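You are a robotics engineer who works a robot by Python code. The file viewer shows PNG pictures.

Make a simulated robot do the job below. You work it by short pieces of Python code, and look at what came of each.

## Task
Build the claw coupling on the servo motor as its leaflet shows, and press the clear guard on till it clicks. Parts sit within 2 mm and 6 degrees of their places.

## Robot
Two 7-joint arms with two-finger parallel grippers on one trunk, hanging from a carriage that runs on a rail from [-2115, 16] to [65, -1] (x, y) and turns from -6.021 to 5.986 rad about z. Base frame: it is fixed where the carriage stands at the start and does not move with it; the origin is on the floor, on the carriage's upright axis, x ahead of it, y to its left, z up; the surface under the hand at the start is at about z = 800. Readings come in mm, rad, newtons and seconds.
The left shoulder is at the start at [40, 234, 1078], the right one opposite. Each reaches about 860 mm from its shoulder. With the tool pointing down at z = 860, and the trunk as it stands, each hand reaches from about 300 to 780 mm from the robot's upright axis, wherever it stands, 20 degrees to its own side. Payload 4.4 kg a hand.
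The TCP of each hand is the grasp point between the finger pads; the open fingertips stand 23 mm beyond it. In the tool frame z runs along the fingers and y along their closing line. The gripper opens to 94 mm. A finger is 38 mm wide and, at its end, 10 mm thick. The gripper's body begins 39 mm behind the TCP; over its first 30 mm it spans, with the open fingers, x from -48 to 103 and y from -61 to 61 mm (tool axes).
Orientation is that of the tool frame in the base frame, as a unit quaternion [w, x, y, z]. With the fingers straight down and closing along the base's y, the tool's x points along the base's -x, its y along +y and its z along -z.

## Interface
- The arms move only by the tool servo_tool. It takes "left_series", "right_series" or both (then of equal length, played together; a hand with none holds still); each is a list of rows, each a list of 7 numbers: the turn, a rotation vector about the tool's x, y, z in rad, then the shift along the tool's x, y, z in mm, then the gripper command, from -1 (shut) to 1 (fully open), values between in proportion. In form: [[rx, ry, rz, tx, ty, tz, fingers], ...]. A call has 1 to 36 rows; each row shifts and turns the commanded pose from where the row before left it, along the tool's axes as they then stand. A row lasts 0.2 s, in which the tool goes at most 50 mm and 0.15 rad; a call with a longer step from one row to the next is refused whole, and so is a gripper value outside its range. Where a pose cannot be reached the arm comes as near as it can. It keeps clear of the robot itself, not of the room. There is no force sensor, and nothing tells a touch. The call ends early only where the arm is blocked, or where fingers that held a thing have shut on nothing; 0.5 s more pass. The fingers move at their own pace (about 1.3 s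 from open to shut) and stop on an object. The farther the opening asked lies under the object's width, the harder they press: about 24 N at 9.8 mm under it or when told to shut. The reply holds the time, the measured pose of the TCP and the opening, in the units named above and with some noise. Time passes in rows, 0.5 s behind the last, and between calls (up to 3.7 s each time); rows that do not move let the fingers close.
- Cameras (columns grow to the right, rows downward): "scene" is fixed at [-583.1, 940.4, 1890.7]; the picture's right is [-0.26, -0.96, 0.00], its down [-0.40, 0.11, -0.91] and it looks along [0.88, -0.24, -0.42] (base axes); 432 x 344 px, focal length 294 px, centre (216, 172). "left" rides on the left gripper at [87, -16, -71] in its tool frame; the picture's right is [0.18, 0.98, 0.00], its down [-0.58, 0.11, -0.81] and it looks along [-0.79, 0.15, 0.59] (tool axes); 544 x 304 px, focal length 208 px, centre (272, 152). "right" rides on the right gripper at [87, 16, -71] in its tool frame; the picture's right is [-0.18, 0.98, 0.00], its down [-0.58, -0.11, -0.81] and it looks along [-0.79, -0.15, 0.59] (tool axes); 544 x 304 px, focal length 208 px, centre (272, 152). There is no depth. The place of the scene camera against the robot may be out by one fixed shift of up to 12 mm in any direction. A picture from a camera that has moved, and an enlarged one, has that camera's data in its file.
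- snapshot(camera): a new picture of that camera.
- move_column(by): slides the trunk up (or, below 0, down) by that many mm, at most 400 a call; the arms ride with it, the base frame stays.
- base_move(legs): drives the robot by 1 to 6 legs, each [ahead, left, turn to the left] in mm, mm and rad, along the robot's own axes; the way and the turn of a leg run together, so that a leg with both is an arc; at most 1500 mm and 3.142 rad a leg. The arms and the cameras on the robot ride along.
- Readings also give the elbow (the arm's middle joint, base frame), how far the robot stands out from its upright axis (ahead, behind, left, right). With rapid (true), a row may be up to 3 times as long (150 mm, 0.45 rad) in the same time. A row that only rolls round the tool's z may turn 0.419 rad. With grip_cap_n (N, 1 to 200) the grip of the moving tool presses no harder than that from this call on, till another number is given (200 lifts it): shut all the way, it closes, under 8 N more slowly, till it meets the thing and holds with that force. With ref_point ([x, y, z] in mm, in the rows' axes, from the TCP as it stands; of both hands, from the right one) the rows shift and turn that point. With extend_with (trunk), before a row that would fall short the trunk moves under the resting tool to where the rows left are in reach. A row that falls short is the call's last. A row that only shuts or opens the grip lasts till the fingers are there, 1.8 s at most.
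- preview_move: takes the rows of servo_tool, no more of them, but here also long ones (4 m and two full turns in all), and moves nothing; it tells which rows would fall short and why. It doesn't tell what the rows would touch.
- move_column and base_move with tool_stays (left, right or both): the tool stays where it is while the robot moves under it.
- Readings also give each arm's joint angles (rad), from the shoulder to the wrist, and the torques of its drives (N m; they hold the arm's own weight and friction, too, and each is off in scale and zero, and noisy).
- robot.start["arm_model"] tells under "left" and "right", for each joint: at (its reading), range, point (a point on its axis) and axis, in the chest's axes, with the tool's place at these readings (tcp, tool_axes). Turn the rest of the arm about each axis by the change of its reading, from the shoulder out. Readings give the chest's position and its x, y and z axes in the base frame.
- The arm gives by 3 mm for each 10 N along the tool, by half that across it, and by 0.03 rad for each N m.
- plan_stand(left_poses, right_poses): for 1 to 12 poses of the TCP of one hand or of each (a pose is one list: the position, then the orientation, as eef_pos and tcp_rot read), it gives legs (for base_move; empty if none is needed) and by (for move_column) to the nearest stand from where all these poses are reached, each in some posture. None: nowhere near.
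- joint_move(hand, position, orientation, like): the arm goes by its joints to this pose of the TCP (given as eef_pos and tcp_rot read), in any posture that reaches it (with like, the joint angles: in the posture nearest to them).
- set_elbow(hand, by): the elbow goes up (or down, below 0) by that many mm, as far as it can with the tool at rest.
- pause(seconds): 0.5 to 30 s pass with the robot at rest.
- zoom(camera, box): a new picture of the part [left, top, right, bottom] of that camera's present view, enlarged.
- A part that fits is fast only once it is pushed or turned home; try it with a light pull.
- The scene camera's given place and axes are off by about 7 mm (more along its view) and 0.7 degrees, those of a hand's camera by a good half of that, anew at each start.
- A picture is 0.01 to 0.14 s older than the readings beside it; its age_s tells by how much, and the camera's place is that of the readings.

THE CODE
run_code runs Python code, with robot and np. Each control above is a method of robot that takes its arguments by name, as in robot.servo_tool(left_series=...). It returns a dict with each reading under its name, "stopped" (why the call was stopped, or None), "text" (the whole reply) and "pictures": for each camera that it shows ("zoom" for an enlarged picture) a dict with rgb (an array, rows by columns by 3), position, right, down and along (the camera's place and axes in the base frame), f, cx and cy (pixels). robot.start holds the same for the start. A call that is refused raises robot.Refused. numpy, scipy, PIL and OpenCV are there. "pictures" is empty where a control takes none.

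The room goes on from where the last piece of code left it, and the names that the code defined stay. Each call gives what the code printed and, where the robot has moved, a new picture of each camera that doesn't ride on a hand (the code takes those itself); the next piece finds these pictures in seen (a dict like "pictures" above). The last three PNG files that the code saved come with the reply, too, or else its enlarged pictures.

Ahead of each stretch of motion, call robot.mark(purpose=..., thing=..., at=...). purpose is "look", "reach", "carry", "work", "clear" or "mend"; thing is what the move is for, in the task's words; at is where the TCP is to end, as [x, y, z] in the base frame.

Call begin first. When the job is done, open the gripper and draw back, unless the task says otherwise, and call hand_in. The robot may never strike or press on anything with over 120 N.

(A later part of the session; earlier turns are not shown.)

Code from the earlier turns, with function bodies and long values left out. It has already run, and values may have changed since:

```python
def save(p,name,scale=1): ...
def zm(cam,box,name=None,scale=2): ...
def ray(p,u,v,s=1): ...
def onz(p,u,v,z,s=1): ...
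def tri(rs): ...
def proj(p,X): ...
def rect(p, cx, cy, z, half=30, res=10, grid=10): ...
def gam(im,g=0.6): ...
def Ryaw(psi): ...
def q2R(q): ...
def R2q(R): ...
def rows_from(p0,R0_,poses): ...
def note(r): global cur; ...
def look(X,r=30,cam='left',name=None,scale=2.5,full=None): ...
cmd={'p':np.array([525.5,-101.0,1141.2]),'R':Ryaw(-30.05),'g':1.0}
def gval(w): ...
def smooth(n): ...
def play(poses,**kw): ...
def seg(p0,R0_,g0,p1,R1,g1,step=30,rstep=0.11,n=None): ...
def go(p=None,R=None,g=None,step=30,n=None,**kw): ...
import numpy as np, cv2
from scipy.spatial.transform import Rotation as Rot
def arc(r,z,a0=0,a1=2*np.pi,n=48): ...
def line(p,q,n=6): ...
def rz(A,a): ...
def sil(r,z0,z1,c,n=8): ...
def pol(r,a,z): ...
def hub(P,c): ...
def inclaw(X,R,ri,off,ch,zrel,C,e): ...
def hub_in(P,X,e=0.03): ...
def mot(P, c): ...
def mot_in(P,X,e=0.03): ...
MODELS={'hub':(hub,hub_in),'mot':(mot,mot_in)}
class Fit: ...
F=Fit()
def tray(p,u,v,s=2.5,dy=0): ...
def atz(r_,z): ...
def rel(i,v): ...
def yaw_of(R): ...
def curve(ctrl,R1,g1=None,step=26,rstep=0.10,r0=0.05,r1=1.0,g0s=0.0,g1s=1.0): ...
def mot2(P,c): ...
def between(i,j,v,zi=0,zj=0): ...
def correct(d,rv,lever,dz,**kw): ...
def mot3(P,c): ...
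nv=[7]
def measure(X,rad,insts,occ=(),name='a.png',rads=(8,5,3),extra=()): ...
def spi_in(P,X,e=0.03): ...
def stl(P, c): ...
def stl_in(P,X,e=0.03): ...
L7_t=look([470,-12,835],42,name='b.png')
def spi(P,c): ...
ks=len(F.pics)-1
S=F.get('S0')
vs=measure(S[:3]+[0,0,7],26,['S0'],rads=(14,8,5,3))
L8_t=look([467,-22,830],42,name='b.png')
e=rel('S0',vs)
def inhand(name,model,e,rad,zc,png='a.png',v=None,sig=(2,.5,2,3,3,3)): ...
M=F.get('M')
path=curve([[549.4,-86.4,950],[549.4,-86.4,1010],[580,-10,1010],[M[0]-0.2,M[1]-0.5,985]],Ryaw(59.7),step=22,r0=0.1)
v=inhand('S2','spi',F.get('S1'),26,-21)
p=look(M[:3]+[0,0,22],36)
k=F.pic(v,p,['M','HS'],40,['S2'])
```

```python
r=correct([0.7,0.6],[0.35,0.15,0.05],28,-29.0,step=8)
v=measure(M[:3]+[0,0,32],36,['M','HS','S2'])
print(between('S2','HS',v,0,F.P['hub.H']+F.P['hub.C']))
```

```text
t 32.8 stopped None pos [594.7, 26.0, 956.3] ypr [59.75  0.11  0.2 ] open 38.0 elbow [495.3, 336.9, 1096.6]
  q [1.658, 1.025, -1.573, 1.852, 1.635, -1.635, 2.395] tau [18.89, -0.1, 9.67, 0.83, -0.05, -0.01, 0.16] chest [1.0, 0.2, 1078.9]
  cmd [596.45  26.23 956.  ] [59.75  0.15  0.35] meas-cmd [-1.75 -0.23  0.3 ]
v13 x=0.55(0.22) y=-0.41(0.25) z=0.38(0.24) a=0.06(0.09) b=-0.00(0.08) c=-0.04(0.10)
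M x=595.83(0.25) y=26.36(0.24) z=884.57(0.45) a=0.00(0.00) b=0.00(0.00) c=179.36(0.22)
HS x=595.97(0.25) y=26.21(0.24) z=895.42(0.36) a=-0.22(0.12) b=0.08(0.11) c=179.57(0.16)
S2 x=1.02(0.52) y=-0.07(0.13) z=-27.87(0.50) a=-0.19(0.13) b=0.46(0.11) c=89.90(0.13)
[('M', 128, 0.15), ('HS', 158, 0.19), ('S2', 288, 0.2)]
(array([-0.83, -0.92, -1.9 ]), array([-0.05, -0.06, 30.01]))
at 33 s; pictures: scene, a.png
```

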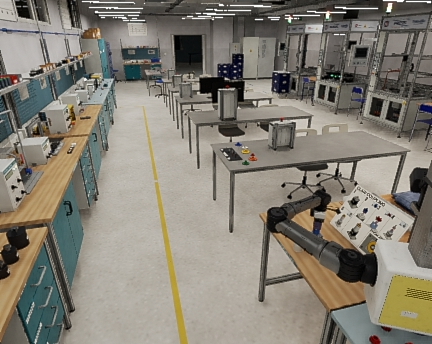

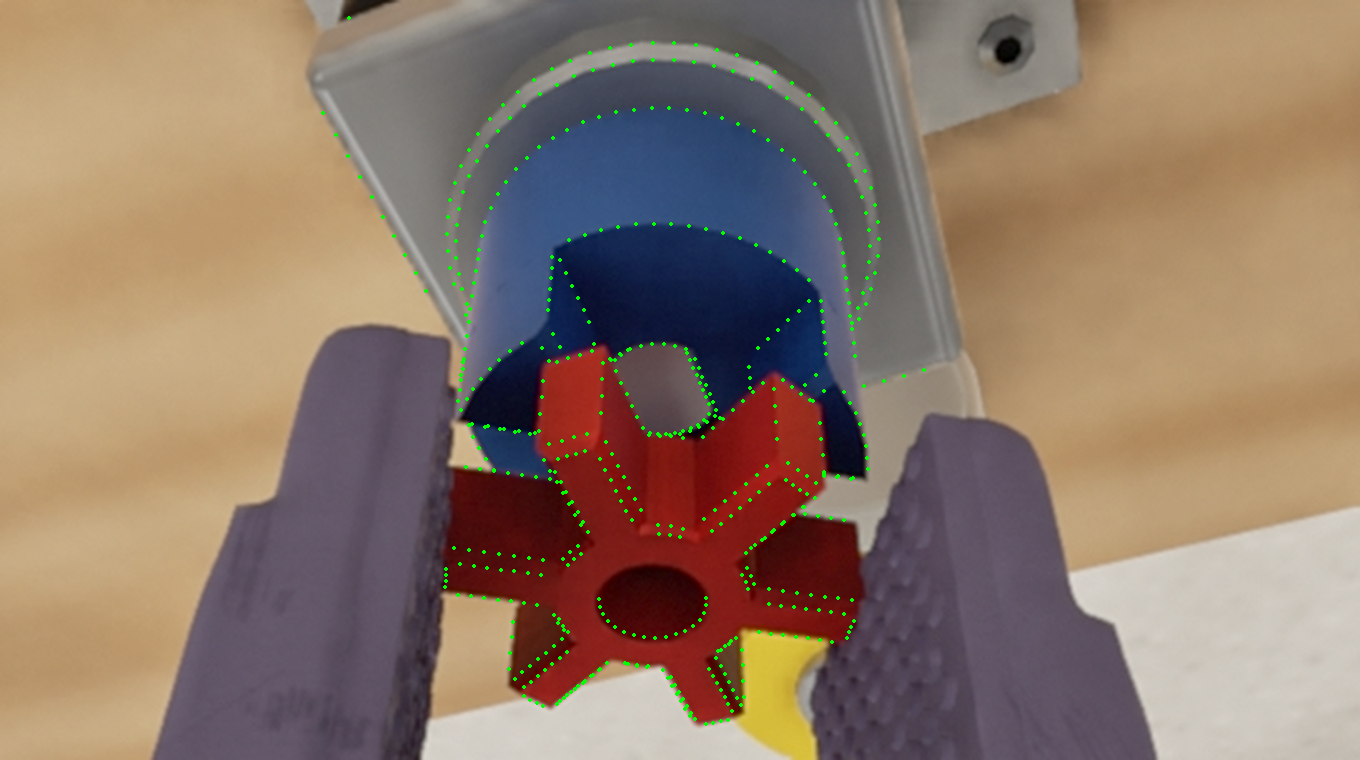

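```python
r=play([(cmd['p']+[-0.65,-0.6,-dz],cmd['R'],-1.0) for dz in (0.4,1.2,2.2,3.2,4.3,5.4,6.4)])
F.add('S3','spi',F.get('S2'),[.5,.2,.5,3,3,1],held=True)
v=measure(M[:3]+[0,0,30],34,['M','HS','S3'],extra=['S3'])
print(between('S3','HS',v,0,F.P['hub.H']+F.P['hub.C']))
```

```text
t 34.4 stopped None pos [594.0, 23.4, 950.7] ypr [59.75  0.11  0.2 ] open 38.0 elbow [497.4, 334.2, 1096.0]
  q [1.648, 1.025, -1.574, 1.854, 1.627, -1.623, 2.398] tau [18.71, 0.32, 9.71, 0.54, -0.09, -0.12, 0.09] chest [1.0, 0.2, 1078.9]
  cmd [595.8   25.63 949.6 ] [59.75  0.15  0.35] meas-cmd [-1.8  -2.23  1.1 ]
v14 x=-0.42(0.21) y=0.65(0.23) z=1.36(0.24) a=0.06(0.09) b=-0.05(0.08) c=0.04(0.10)
M x=595.91(0.23) y=26.35(0.23) z=884.44(0.43) a=0.00(0.00) b=0.00(0.00) c=179.35(0.22)
HS x=596.02(0.23) y=26.16(0.23) z=895.39(0.34) a=-0.25(0.11) b=0.14(0.09) c=179.56(0.15)
S3 x=0.86(0.34) y=-0.10(0.11) z=-27.73(0.33) a=-0.26(0.20) b=0.71(0.18) c=89.90(0.15)
[('M', 93, 0.17), ('HS', 132, 0.14), ('S3', 276, 0.26)]
(array([0.01, 0.27, 4.38]), array([ 0.21,  0.08, 30.08]))
at 34 s; pictures: scene, a.png
```

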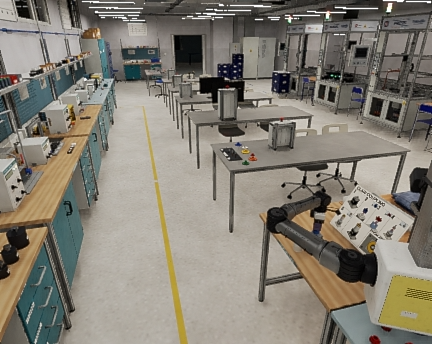

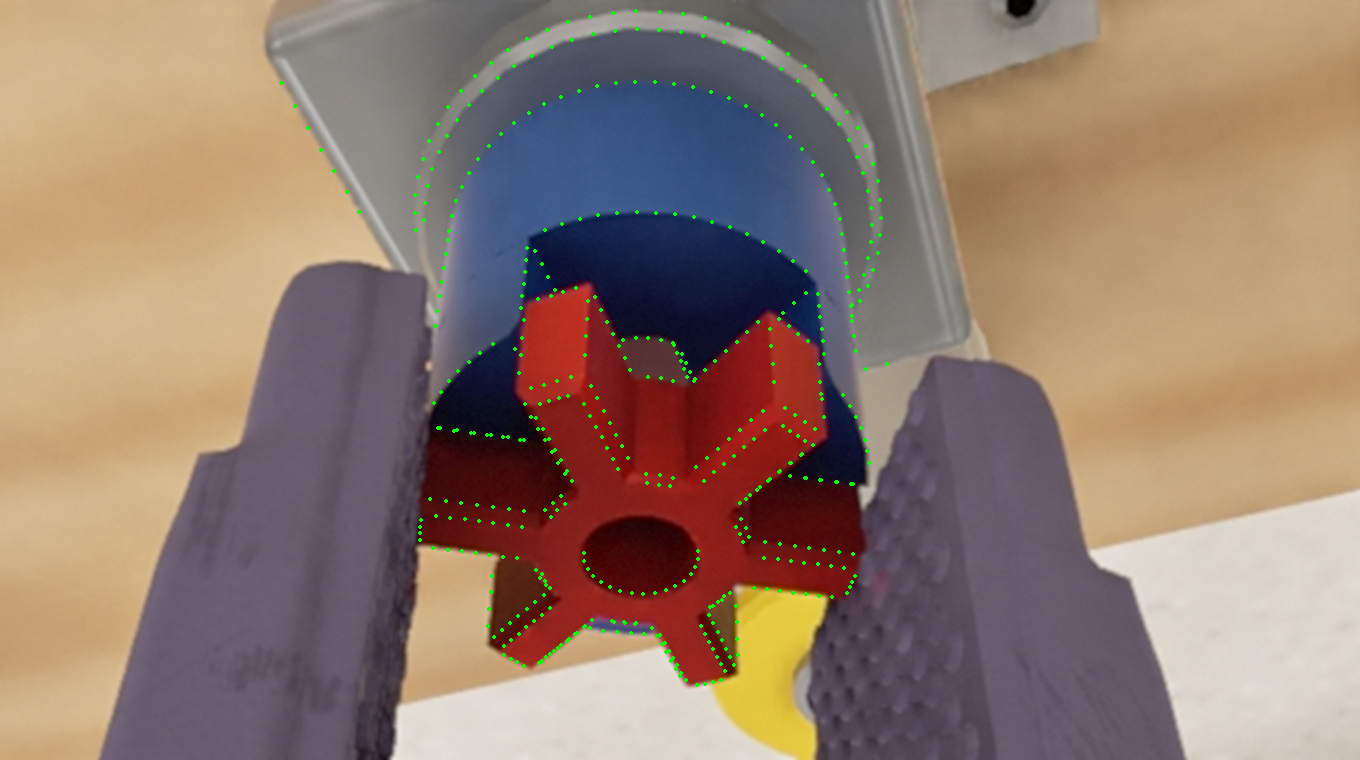

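```python
robot.mark(purpose='work',thing='red spider',at=[595.8,25.6,943.0])
r=go(cmd['p']+[0,0.1,-4],n=4)
F.add('S4','spi',F.get('S3'),[1,.5,3,3,3,1],held=True)
v=measure(M[:3]+[0,0,28],34,['M','HS','S4'],extra=['S4'])
print(between('S4','HS',v,0,F.P['hub.H']+F.P['hub.C']))
```

```text
t 35.4 stopped None pos [594.0, 23.5, 950.6] ypr [59.59  0.06  0.1 ] open 38.0 elbow [493.5, 335.5, 1095.7]
  q [1.644, 1.026, -1.573, 1.855, 1.627, -1.62, 2.396] tau [13.25, 0.89, 5.99, -0.56, -0.57, 0.15, 0.08] chest [1.1, 0.1, 1079.0]
  cmd [595.8   25.73 945.6 ] [59.75  0.15  0.35] meas-cmd [-1.8  -2.23  5.  ]
v15 x=0.46(0.20) y=-0.05(0.23) z=-0.23(0.23) a=0.07(0.09) b=-0.08(0.08) c=0.02(0.10)
M x=595.88(0.23) y=26.37(0.23) z=884.41(0.42) a=0.00(0.00) b=0.00(0.00) c=179.35(0.22)
HS x=595.96(0.23) y=26.14(0.23) z=895.45(0.34) a=-0.28(0.10) b=0.20(0.09) c=179.54(0.14)
S4 x=0.64(0.36) y=-0.17(0.11) z=-27.51(0.36) a=-0.35(0.21) b=0.79(0.17) c=89.87(0.15)
[('M', 94, 0.16), ('HS', 124, 0.15), ('S4', 275, 0.24)]
(array([0.08, 0.57, 4.94]), array([ 0.56,  0.27, 30.13]))
at 35 s; pictures: scene, a.png
```

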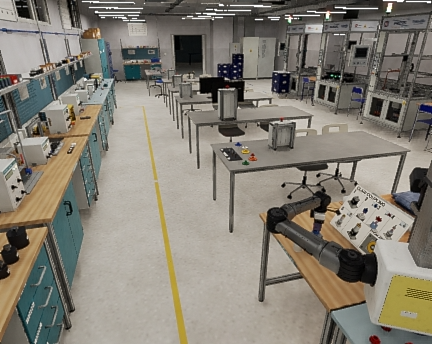

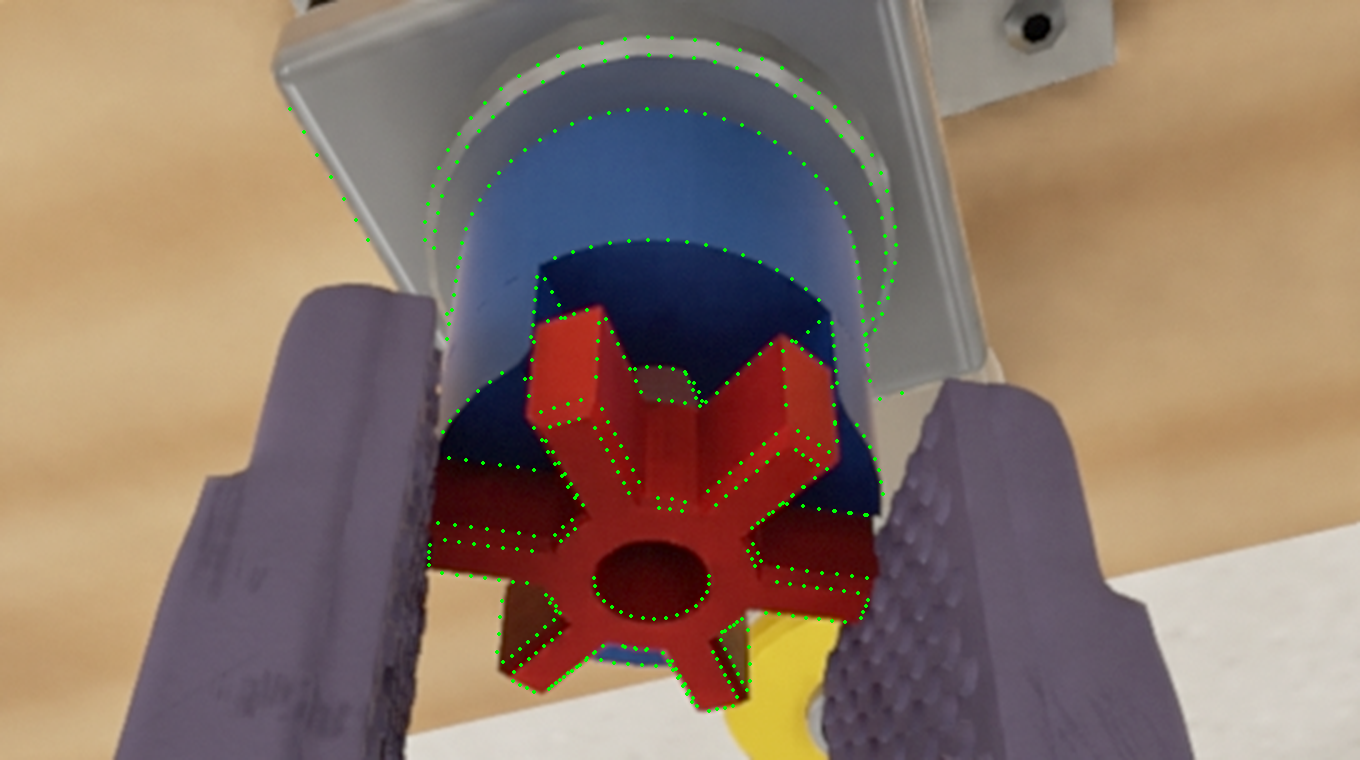

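```python
p1=cmd['p']+[0,0,3.5]
r=play([(p1,cmd['R'],-1.0),(p1,cmd['R'],gval(58))])
p=look(M[:3]+[0,0,28],32,name='a.png')
```

```text
t 36.3 stopped None pos [596.6, 24.4, 947.7] ypr [59.59  0.13  0.45] open 58.0 elbow [496.7, 334.2, 1094.4]
  q [1.642, 1.023, -1.576, 1.85, 1.621, -1.623, 2.395] tau [19.07, -0.44, 9.37, 0.56, -0.02, -0.06, 0.09] chest [1.0, 0.2, 1078.8]
  cmd [595.8   25.73 949.1 ] [59.75  0.15  0.35] meas-cmd [ 0.8  -1.33 -1.4 ]
at 36 s; pictures: scene, a.png
```

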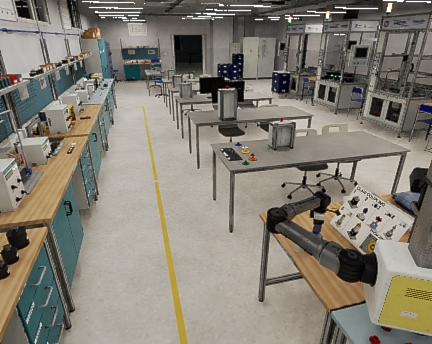

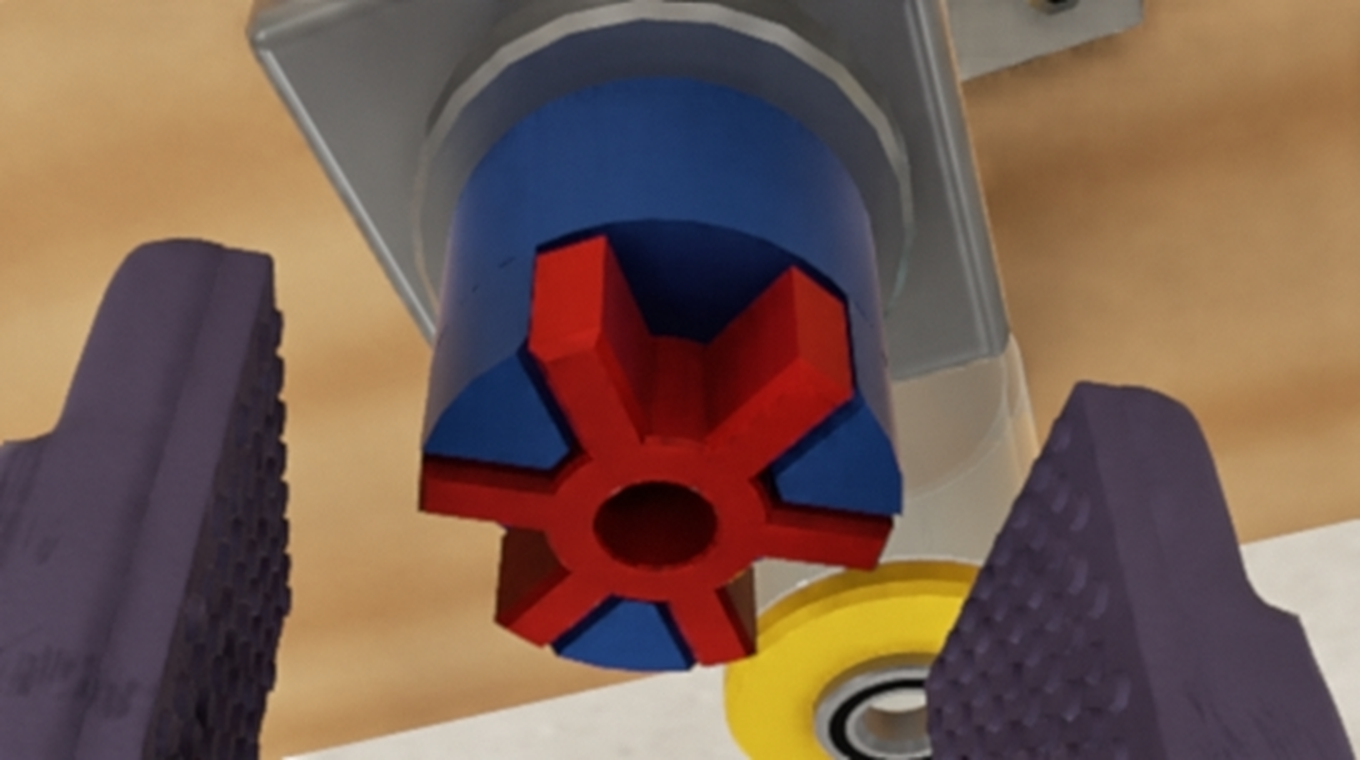

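```python
HS=F.get('HS')
F.add('SS','spi',[HS[0],HS[1],HS[2]+F.P['hub.H'],0,0,149.5],[1,1,2,2,2,2])
v=measure(M[:3]+[0,0,28],32,['M','HS','SS'],extra=['SS'])
print(between('SS','HS',v,0,F.P['hub.H']));F.show('spi')
q=F.fix('w1',L7_t);x=onz(q,650,312,831,2.5);print(x)
c1=onz(q,492,108,812,2.5);c2=onz(q,735,63,812,2.5);print(c1,c2,np.linalg.norm(c1-c2))
dd=c1-c2;gap=np.degrees(np.arctan2(dd[1],dd[0]))-90;print('gap dir',gap)
F.add('T0','stl',[x[0],x[1],799.6,0,0,gap+180],[4,4,.4,0,0,8])
k1=F.pic('w1',L7_t,['T0'],60);k2=F.pic(vs,L8_t,['T0'],64)
F.run([k1],(10,8,5),free=['T0','stl.H','stl.L'],only=True);F.run([k1,k2],(6,4,3,2),free=['T0','stl'],only=True);F.show('T0','stl');F.over(k1,'b.png');F.over(k2,'c.png')
```

```text
v16 x=1.04(0.19) y=0.28(0.21) z=0.37(0.21) a=0.08(0.08) b=0.04(0.07) c=0.01(0.10)
M x=595.82(0.22) y=26.36(0.22) z=884.37(0.42) a=0.00(0.00) b=0.00(0.00) c=179.35(0.22)
HS x=595.90(0.22) y=26.14(0.22) z=895.44(0.33) a=-0.28(0.09) b=0.19(0.08) c=179.53(0.14)
SS x=595.91(0.23) y=25.61(0.34) z=915.69(0.39) a=-0.08(0.20) b=-0.04(0.19) c=149.36(0.17)
[('M', 96, 0.14), ('HS', 146, 0.21), ('SS', 284, 0.25)]
(array([ 0.05,  0.62, -0.77]), array([-0.16,  0.32, 30.17]))
spi R=19.38(0.07) w=2.75(0.01) T=12.65(0.06) rc=9.38(0.04) rb=4.88(0.04) c1=0.77(0.01) c2=1.07(0.02) c3=0.52(0.02) zb=0.20(0.06)
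[468.18 -19.84 831.  ]
[482.44 -34.25 812.  ] [458.22 -36.86 812.  ] 24.3620412803252
gap dir -83.84982290138305
T0 x=468.63(0.11) y=-19.07(0.21) z=799.43(0.22) a=0.00(0.00) b=0.00(0.00) c=94.88(0.50)
stl R=19.92(0.07) C=11.90(0.17) H=19.44(0.09) rs=5.98(0.07) L=40.40(0.08) ch=1.46(0.06) off=3.02(0.10) ri=10.40(0.05) cc=1.10(0.05)
at 36 s; pictures: a.png, b.png, c.png
```

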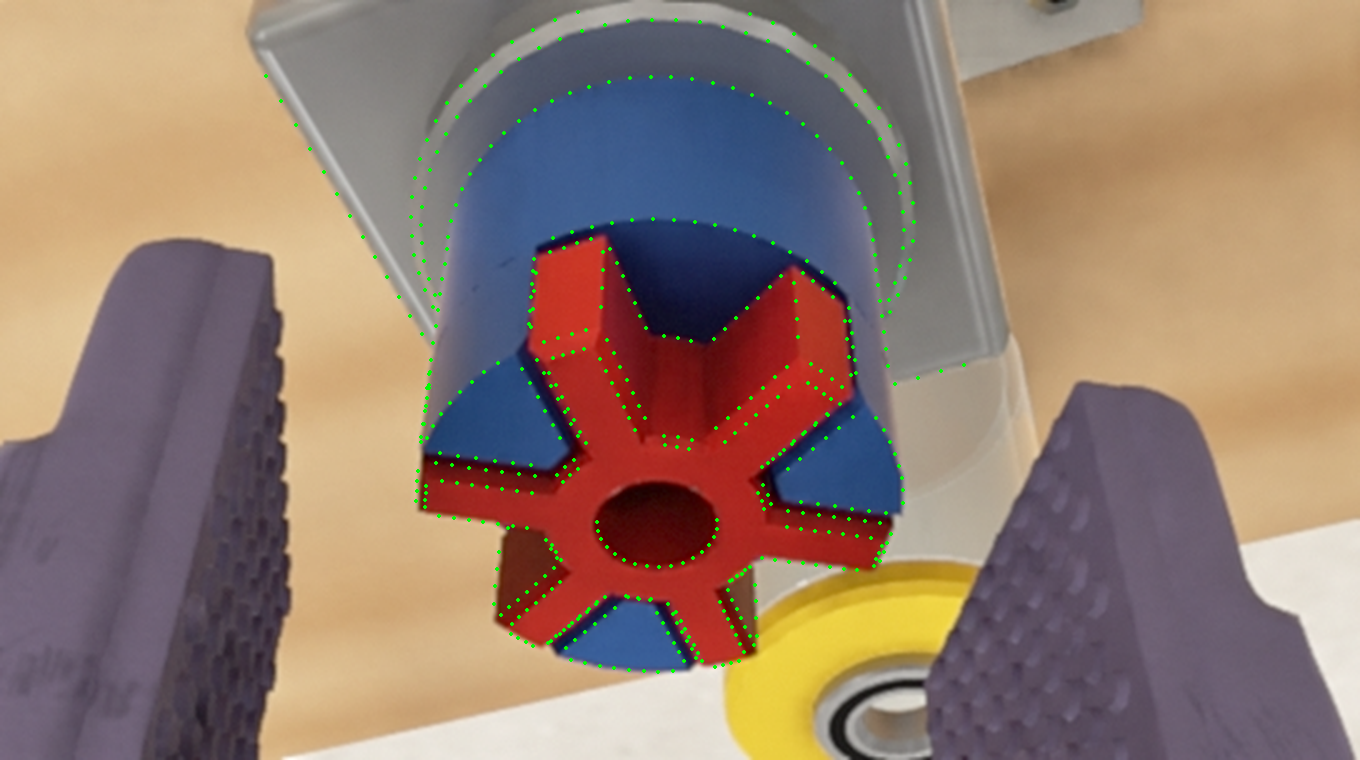

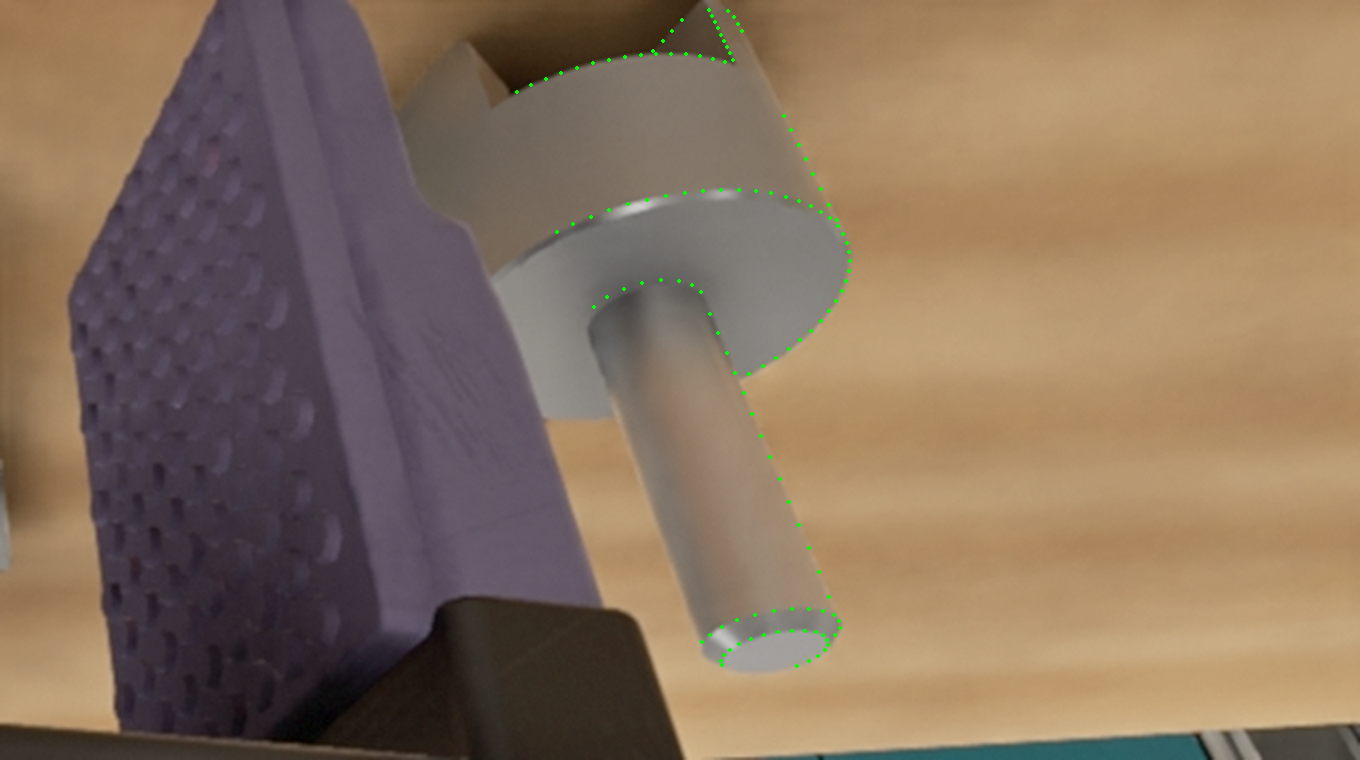

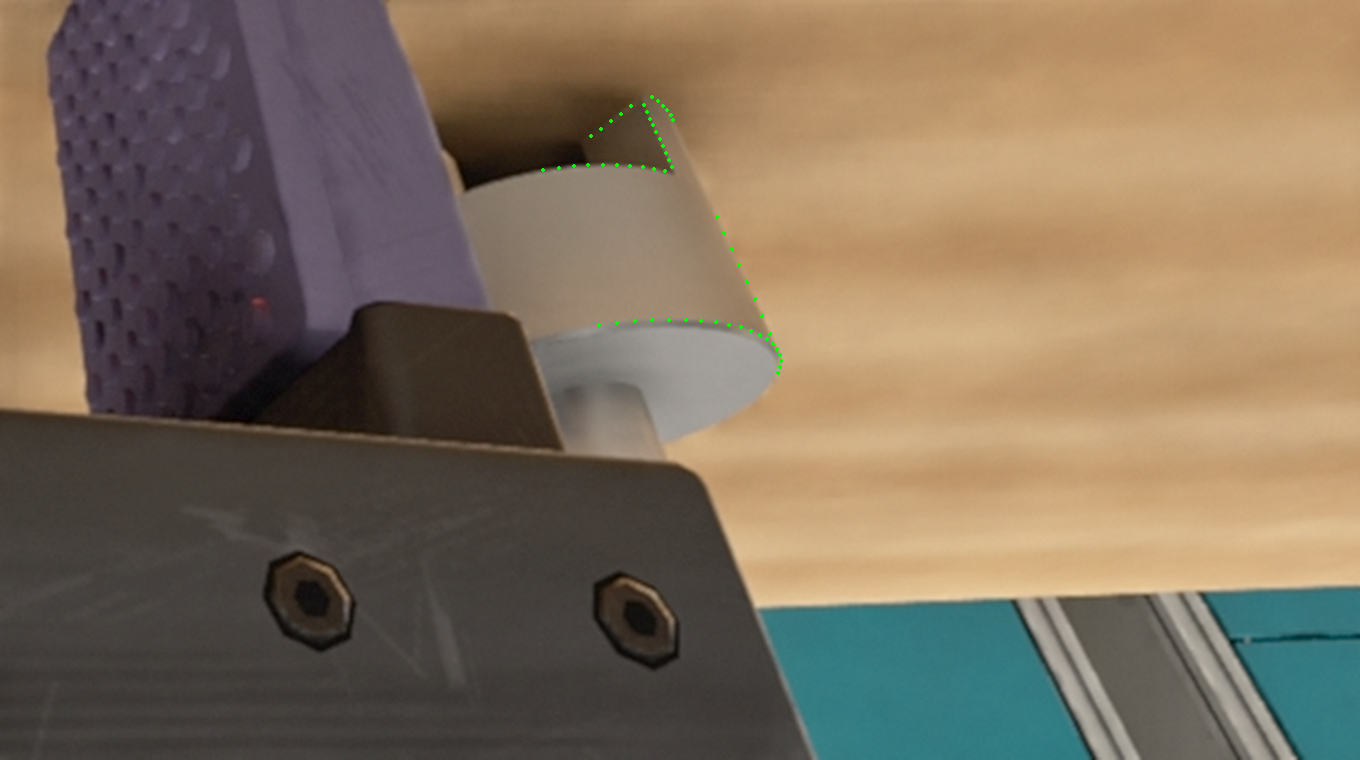

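```python
T0=F.get('T0')
robot.mark(purpose='reach',thing='steel hub with shaft',at=[float(T0[0]),float(T0[1]),839.0])
tx,ty=T0[0]+0.3,T0[1]+0.7
path=curve([[595.8,25.7,1020],[560,13,1020],[tx,ty,1030],[tx,ty,960],[tx,ty,920],[tx,ty,880],[tx,ty,839]],Ryaw(35),step=20,r0=0.12,r1=0.8)
for p_ in path: print(p_[0],round(yaw_of(p_[1]),1))
pv=robot.preview_move(left_series=rows_from(cmd['p'],cmd['R'],path))['text'];print(pv)
assert 'every row' in pv
r=play(path)
def stl2(P,c):
    A=stl(P,c);cb=P['stl.cb'];A[72+16+28:72+16+28+20,2]+=cb
    return np.vstack([A,arc(P['stl.R']-cb,P['stl.C']+P['stl.H']+cb,n=72)])
MODELS['stl']=(stl2,stl_in);F.par('stl.cb',.6,.1)
vt=measure(T0[:3]+[0,0,28],38,['T0'],rads=(14,8,5,3));F.show('stl')
print(rel('T0',vt))
```

```text
[595.35  25.57 960.23] 59.7
[592.97  24.72 974.22] 59.7
[586.06  22.29 989.35] 59.0
[ 572.39   17.51 1001.59] 56.7
[ 553.59   10.96 1007.48] 54.2
[ 532.71    3.7  1006.46] 51.5
[512.3   -3.37 998.54] 48.8
[494.88  -9.4  984.06] 45.9
[482.36 -13.73 964.69] 43.1
[474.86 -16.32 943.04] 40.3
[471.07 -17.63 921.21] 37.6
[469.51 -18.17 900.39] 35.1
[469.03 -18.33 881.29] 35.0
[468.94 -18.37 864.39] 35.0
[468.93 -18.37 850.14] 35.0
[468.93 -18.37 839.  ] 35.0
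every row is in reach
t 39.9 stopped None pos [466.4, -19.5, 839.8] ypr [34.91  0.   -0.  ] open 58.0 elbow [507.4, 302.6, 1048.7]
  q [1.463, 0.927, -1.682, 2.176, 1.405, -1.445, 2.398] tau [17.13, 1.49, 8.55, 2.4, -0.13, 0.05, 0.14] chest [-0.1, 0.3, 1076.3]
  cmd [468.93 -18.37 839.  ] [35.  0. -0.] meas-cmd [-2.53 -1.13  0.8 ]
v17 x=0.28(0.48) y=-0.12(0.47) z=-0.51(0.36) a=0.01(0.09) b=-0.01(0.09) c=-0.02(0.12)
T0 x=468.30(0.45) y=-18.77(0.54) z=799.54(0.32) a=0.00(0.00) b=0.00(0.00) c=94.94(0.24)
[('T0', 226, 0.18)]
stl R=19.96(0.07) C=11.86(0.15) H=19.47(0.09) rs=5.92(0.04) L=40.44(0.14) ch=1.48(0.06) off=2.95(0.05) ri=10.40(0.05) cc=1.10(0.05) cb=0.60(0.03)
[  0.67   1.33 -39.05  -0.01   0.01  60.19]
at 40 s; pictures: scene, a.png
```

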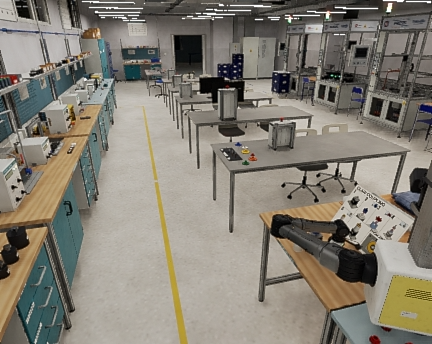

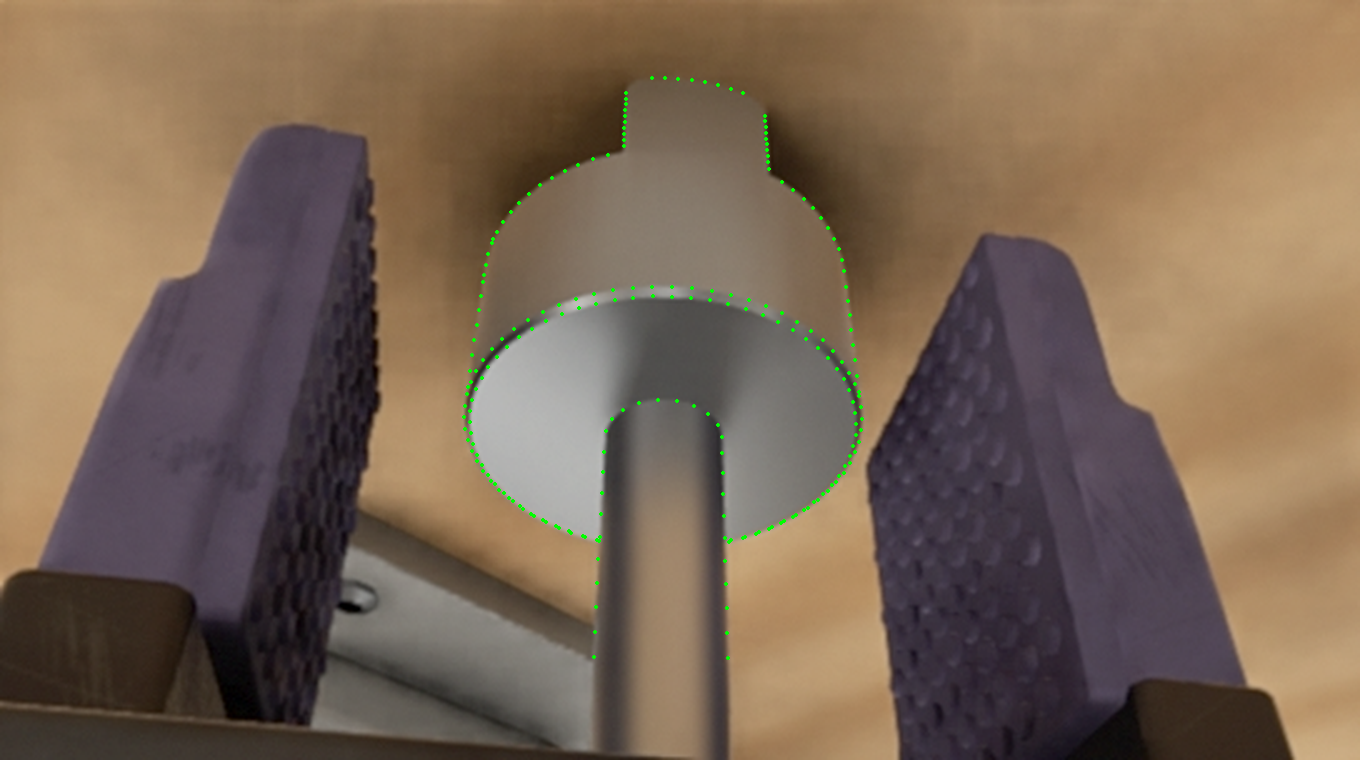

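```python
e=rel('T0',vt);e[1]=0
r=play([(cmd['p'],cmd['R'],-1.0)])
inhand('T1','stl',e,33,-16)
```

```text
t 41.2 stopped None pos [466.4, -19.6, 839.8] ypr [34.91  0.   -0.  ] open 38.6 elbow [507.4, 302.6, 1048.7]
  q [1.463, 0.927, -1.682, 2.178, 1.405, -1.447, 2.4] tau [17.85, 1.76, 8.23, 1.81, 0.04, -0.07, 0.1] chest [0.0, 0.2, 1076.3]
  cmd [468.93 -18.37 839.  ] [35.  0. -0.] meas-cmd [-2.53 -1.23  0.8 ]
T1 x=0.50(0.11) y=0.05(0.06) z=-38.89(0.09) a=0.07(0.10) b=0.00(0.11) c=60.55(0.20)
193 0.15391173725494836
at 41 s; pictures: scene, a.png
```

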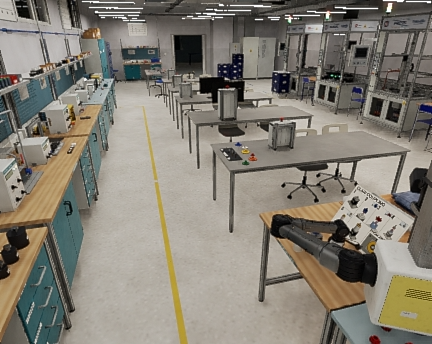

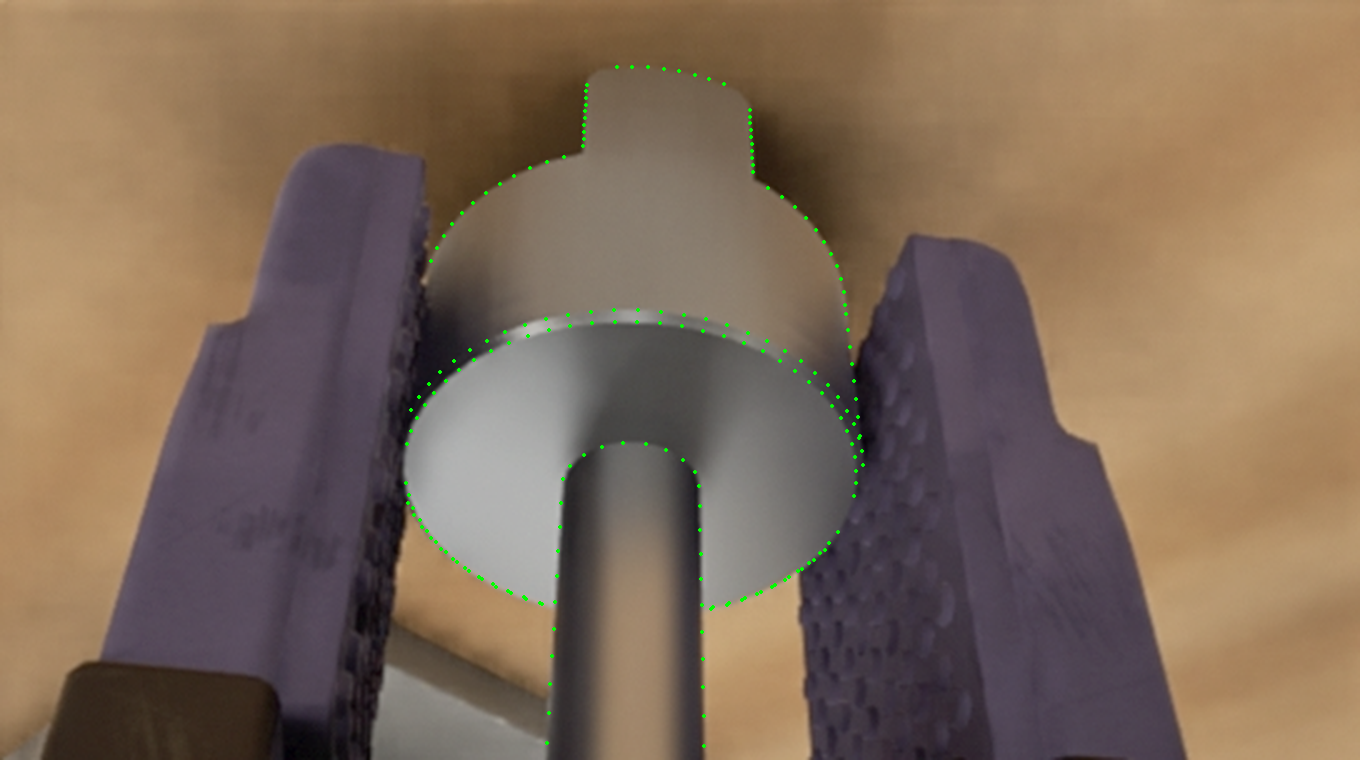

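```python
robot.mark(purpose='carry',thing='steel hub with shaft',at=[595.8,26.1,955.0])
path=curve([[tx,ty,960],[tx,ty,1040],[540,6,1040],[595.8,26.1,1040],[595.8,26.1,1010],[595.8,26.1,971]],Ryaw(58.95),step=21,r0=0.1,r1=0.85)
for p_ in path: print(p_[0],round(yaw_of(p_[1]),1))
r=play(path)
v=inhand('T2','stl',F.get('T1'),33,-16,png=None)
p=look(M[:3]+[0,0,36],42);k=F.pic(v,p,['M','HS','SS','T2'],41)
F.run([k],(8,5,3),free=[v],only=True);F.run([k],(3,2,2));F.show(v,'M','HS','SS','T2');F.over(k,'b.png')
print(between('T2','SS',v,0,F.P['spi.T']),between('T2','HS',v,0,F.P['hub.H']+13))
```

```text
[468.93 -18.37 850.75] 35.0
[469.   -18.35 865.78] 35.0
[469.28 -18.25 883.6 ] 36.3
[470.06 -17.98 903.75] 38.3
[471.83 -17.37 925.69] 40.5
[475.36 -16.15 948.82] 42.8
[481.78 -13.93 972.19] 45.3
[492.54 -10.2  994.19] 47.8
[ 508.57   -4.62 1012.18] 50.3
[ 528.77    2.44 1023.61] 52.7
[ 550.45   10.05 1027.67] 55.0
[ 570.89   17.25 1024.43] 57.3
[ 586.59   22.82 1013.49] 59.0
[593.93  25.43 997.64] 59.0
[595.65  26.05 982.75] 59.0
[595.8  26.1 971. ] 59.0
t 44.8 stopped None pos [593.8, 26.5, 970.5] ypr [58.82  0.2  -0.11] open 38.6 elbow [495.4, 336.3, 1102.7]
  q [1.691, 1.026, -1.573, 1.848, 1.658, -1.649, 2.377] tau [19.41, -0.36, 10.34, -0.22, 0.0, 0.05, -0.05] chest [-0.2, 0.2, 1076.2]
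  cmd [595.8  26.1 971. ] [58.95  0.   -0.  ] meas-cmd [-2.   0.4 -0.5]
T2 x=0.43(0.11) y=0.03(0.07) z=-39.02(0.09) a=-0.02(0.11) b=0.23(0.10) c=60.53(0.22)
197 0.17536544940548832
v19 x=-1.73(0.19) y=-0.42(0.22) z=-0.08(0.23) a=0.09(0.08) b=0.05(0.07) c=0.07(0.09)
M x=595.91(0.21) y=26.37(0.22) z=884.39(0.40) a=0.00(0.00) b=0.00(0.00) c=179.34(0.22)
HS x=595.99(0.21) y=26.16(0.22) z=895.46(0.31) a=-0.31(0.09) b=0.20(0.07) c=179.49(0.13)
SS x=596.06(0.22) y=25.79(0.28) z=915.50(0.34) a=-0.23(0.19) b=0.05(0.17) c=149.34(0.16)
T2 x=0.41(0.31) y=0.03(0.11) z=-39.00(0.36) a=-0.03(0.10) b=0.22(0.11) c=60.48(0.20)
(array([ 0.38, -1.56, -2.45]), array([-0.07,  0.  , 30.17])) (array([ 0.42, -1.06, -2.69]), array([ 0.  ,  0.28, 60.33]))
at 45 s; pictures: scene, b.png
```

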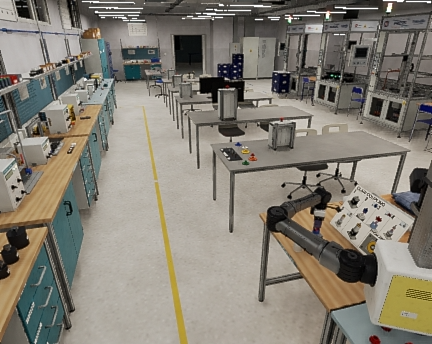

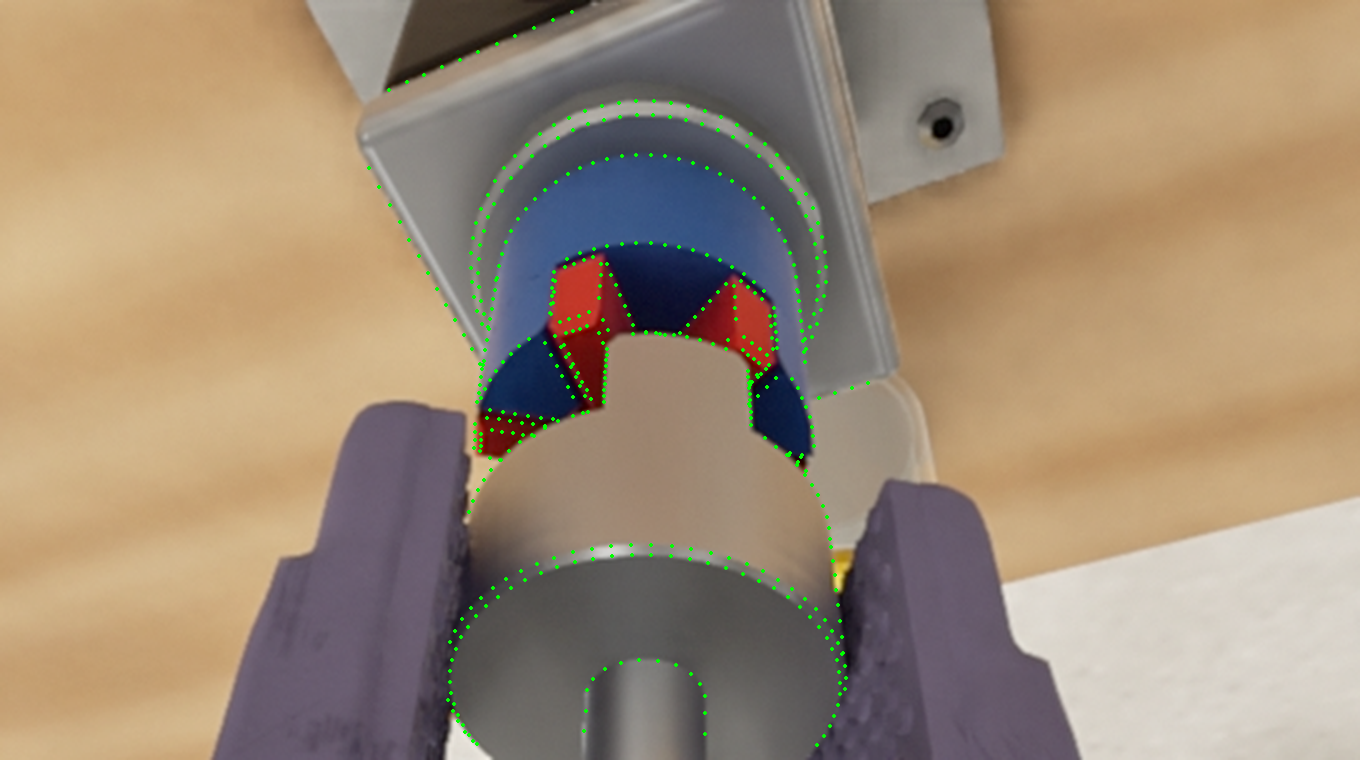

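```python
Rn=Rot.from_rotvec(np.radians([0,0.1,0.25]))*cmd['R']
r=play([(cmd['p']+[0.25,-0.5,-dz],Rn,-1.0) for dz in (0.5,1.4,2.4,3.4,4.5,5.8,7.3,9)])
F.add('T3','stl',F.get('T2'),[.5,.2,1,2,2,1],held=True)
v=measure(M[:3]+[0,0,36],42,['M','HS','SS','T3'],extra=['T3'])
print(between('T3','HS',v,0,F.P['hub.H']+13))
```

```text
t 46.9 stopped None pos [594.0, 25.0, 964.1] ypr [59.33  0.1  -0.06] open 38.6 elbow [494.0, 335.3, 1101.2]
  q [1.679, 1.026, -1.576, 1.854, 1.649, -1.637, 2.389] tau [18.44, 0.69, 9.43, -0.02, 0.0, -0.02, 0.1] chest [-0.1, 0.2, 1076.2]
  cmd [596.05  25.6  962.  ] [59.2  0.1 -0. ] meas-cmd [-2.05 -0.6   2.1 ]
v20 x=-0.73(0.19) y=0.25(0.22) z=-0.38(0.24) a=0.15(0.08) b=0.04(0.07) c=0.06(0.10)
M x=595.96(0.20) y=26.35(0.21) z=884.41(0.39) a=0.00(0.00) b=0.00(0.00) c=179.34(0.22)
HS x=596.04(0.20) y=26.14(0.21) z=895.50(0.31) a=-0.33(0.08) b=0.21(0.07) c=179.48(0.13)
SS x=596.11(0.21) y=25.80(0.27) z=915.49(0.33) a=-0.34(0.18) b=0.07(0.17) c=149.28(0.16)
T3 x=0.37(0.26) y=0.04(0.11) z=-38.97(0.33) a=0.01(0.15) b=0.26(0.13) c=60.55(0.26)
[('M', 112, 0.15), ('HS', 105, 0.16), ('SS', 56, 0.46), ('T3', 188, 0.13)]
(array([ 0.68, -0.02,  4.26]), array([ 0.13,  0.27, 59.64]))
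at 47 s; pictures: scene, a.png
```

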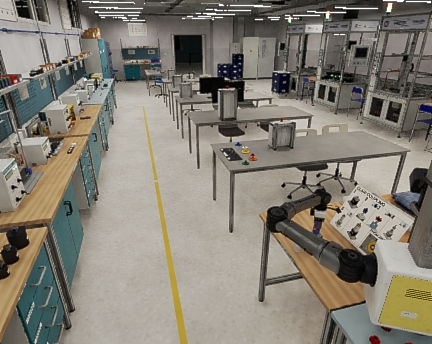

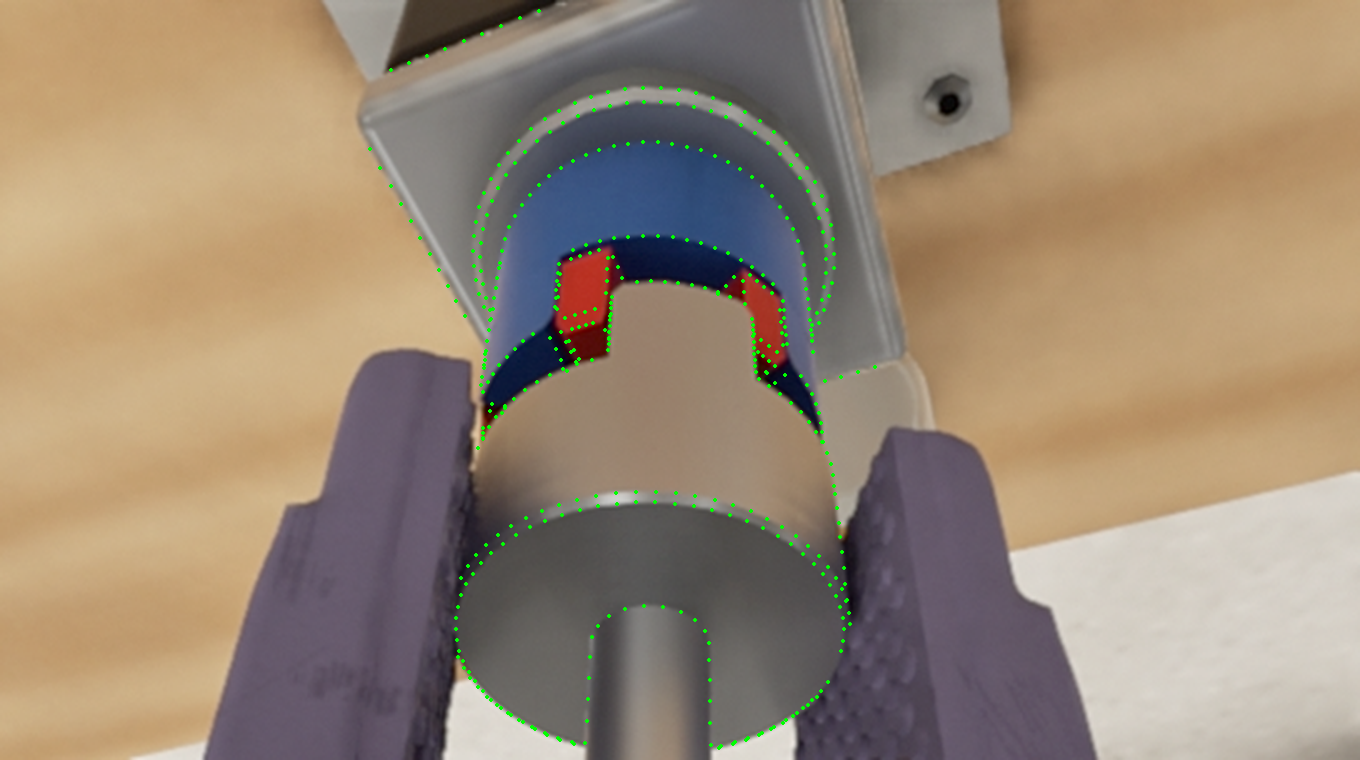

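```python
robot.mark(purpose='work',thing='steel hub with shaft',at=[596.0,25.8,955.0])
r=go(cmd['p']+[0.3,0.1,-11.5],Rot.from_rotvec(np.radians([0,0,-0.1]))*cmd['R'],n=7)
F.add('T4','stl',F.get('T3'),[.5,.2,1,2,2,1],held=True)
v=measure(M[:3]+[0,0,36],42,['M','HS','SS','T4'],extra=['T4'])
print(between('T4','HS',v,0,F.P['hub.H']))
save(F.pics[-1]['p'],'b.png',2.5)
```

```text
t 48.4 stopped None pos [595.0, 25.1, 954.5] ypr [59.33  0.1  -0.06] open 38.6 elbow [493.1, 334.9, 1095.3]
  q [1.663, 1.026, -1.58, 1.855, 1.637, -1.623, 2.389] tau [15.15, 0.67, 7.33, -0.14, -0.18, 0.25, 0.09] chest [0.2, 0.4, 1076.4]
  cmd [596.35  25.7  950.5 ] [59.1  0.1 -0. ] meas-cmd [-1.35 -0.6   4.  ]
v21 x=0.24(0.18) y=0.72(0.21) z=0.54(0.24) a=0.08(0.09) b=0.05(0.08) c=0.02(0.10)
M x=595.96(0.20) y=26.31(0.21) z=884.37(0.39) a=0.00(0.00) b=0.00(0.00) c=179.33(0.22)
HS x=596.03(0.20) y=26.10(0.21) z=895.47(0.30) a=-0.35(0.08) b=0.22(0.07) c=179.51(0.13)
SS x=596.08(0.20) y=25.73(0.26) z=915.49(0.33) a=-0.31(0.18) b=0.06(0.17) c=149.27(0.16)
T4 x=0.53(0.24) y=0.10(0.10) z=-39.00(0.31) a=0.06(0.13) b=0.12(0.13) c=60.76(0.25)
[('M', 103, 0.13), ('HS', 97, 0.27), ('SS', 28, 0.46), ('T4', 194, 0.14)]
(array([ 0.03,  0.02, -0.46]), array([-0.04,  0.25, 59.61]))
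at 48 s; pictures: scene, a.png, b.png
```

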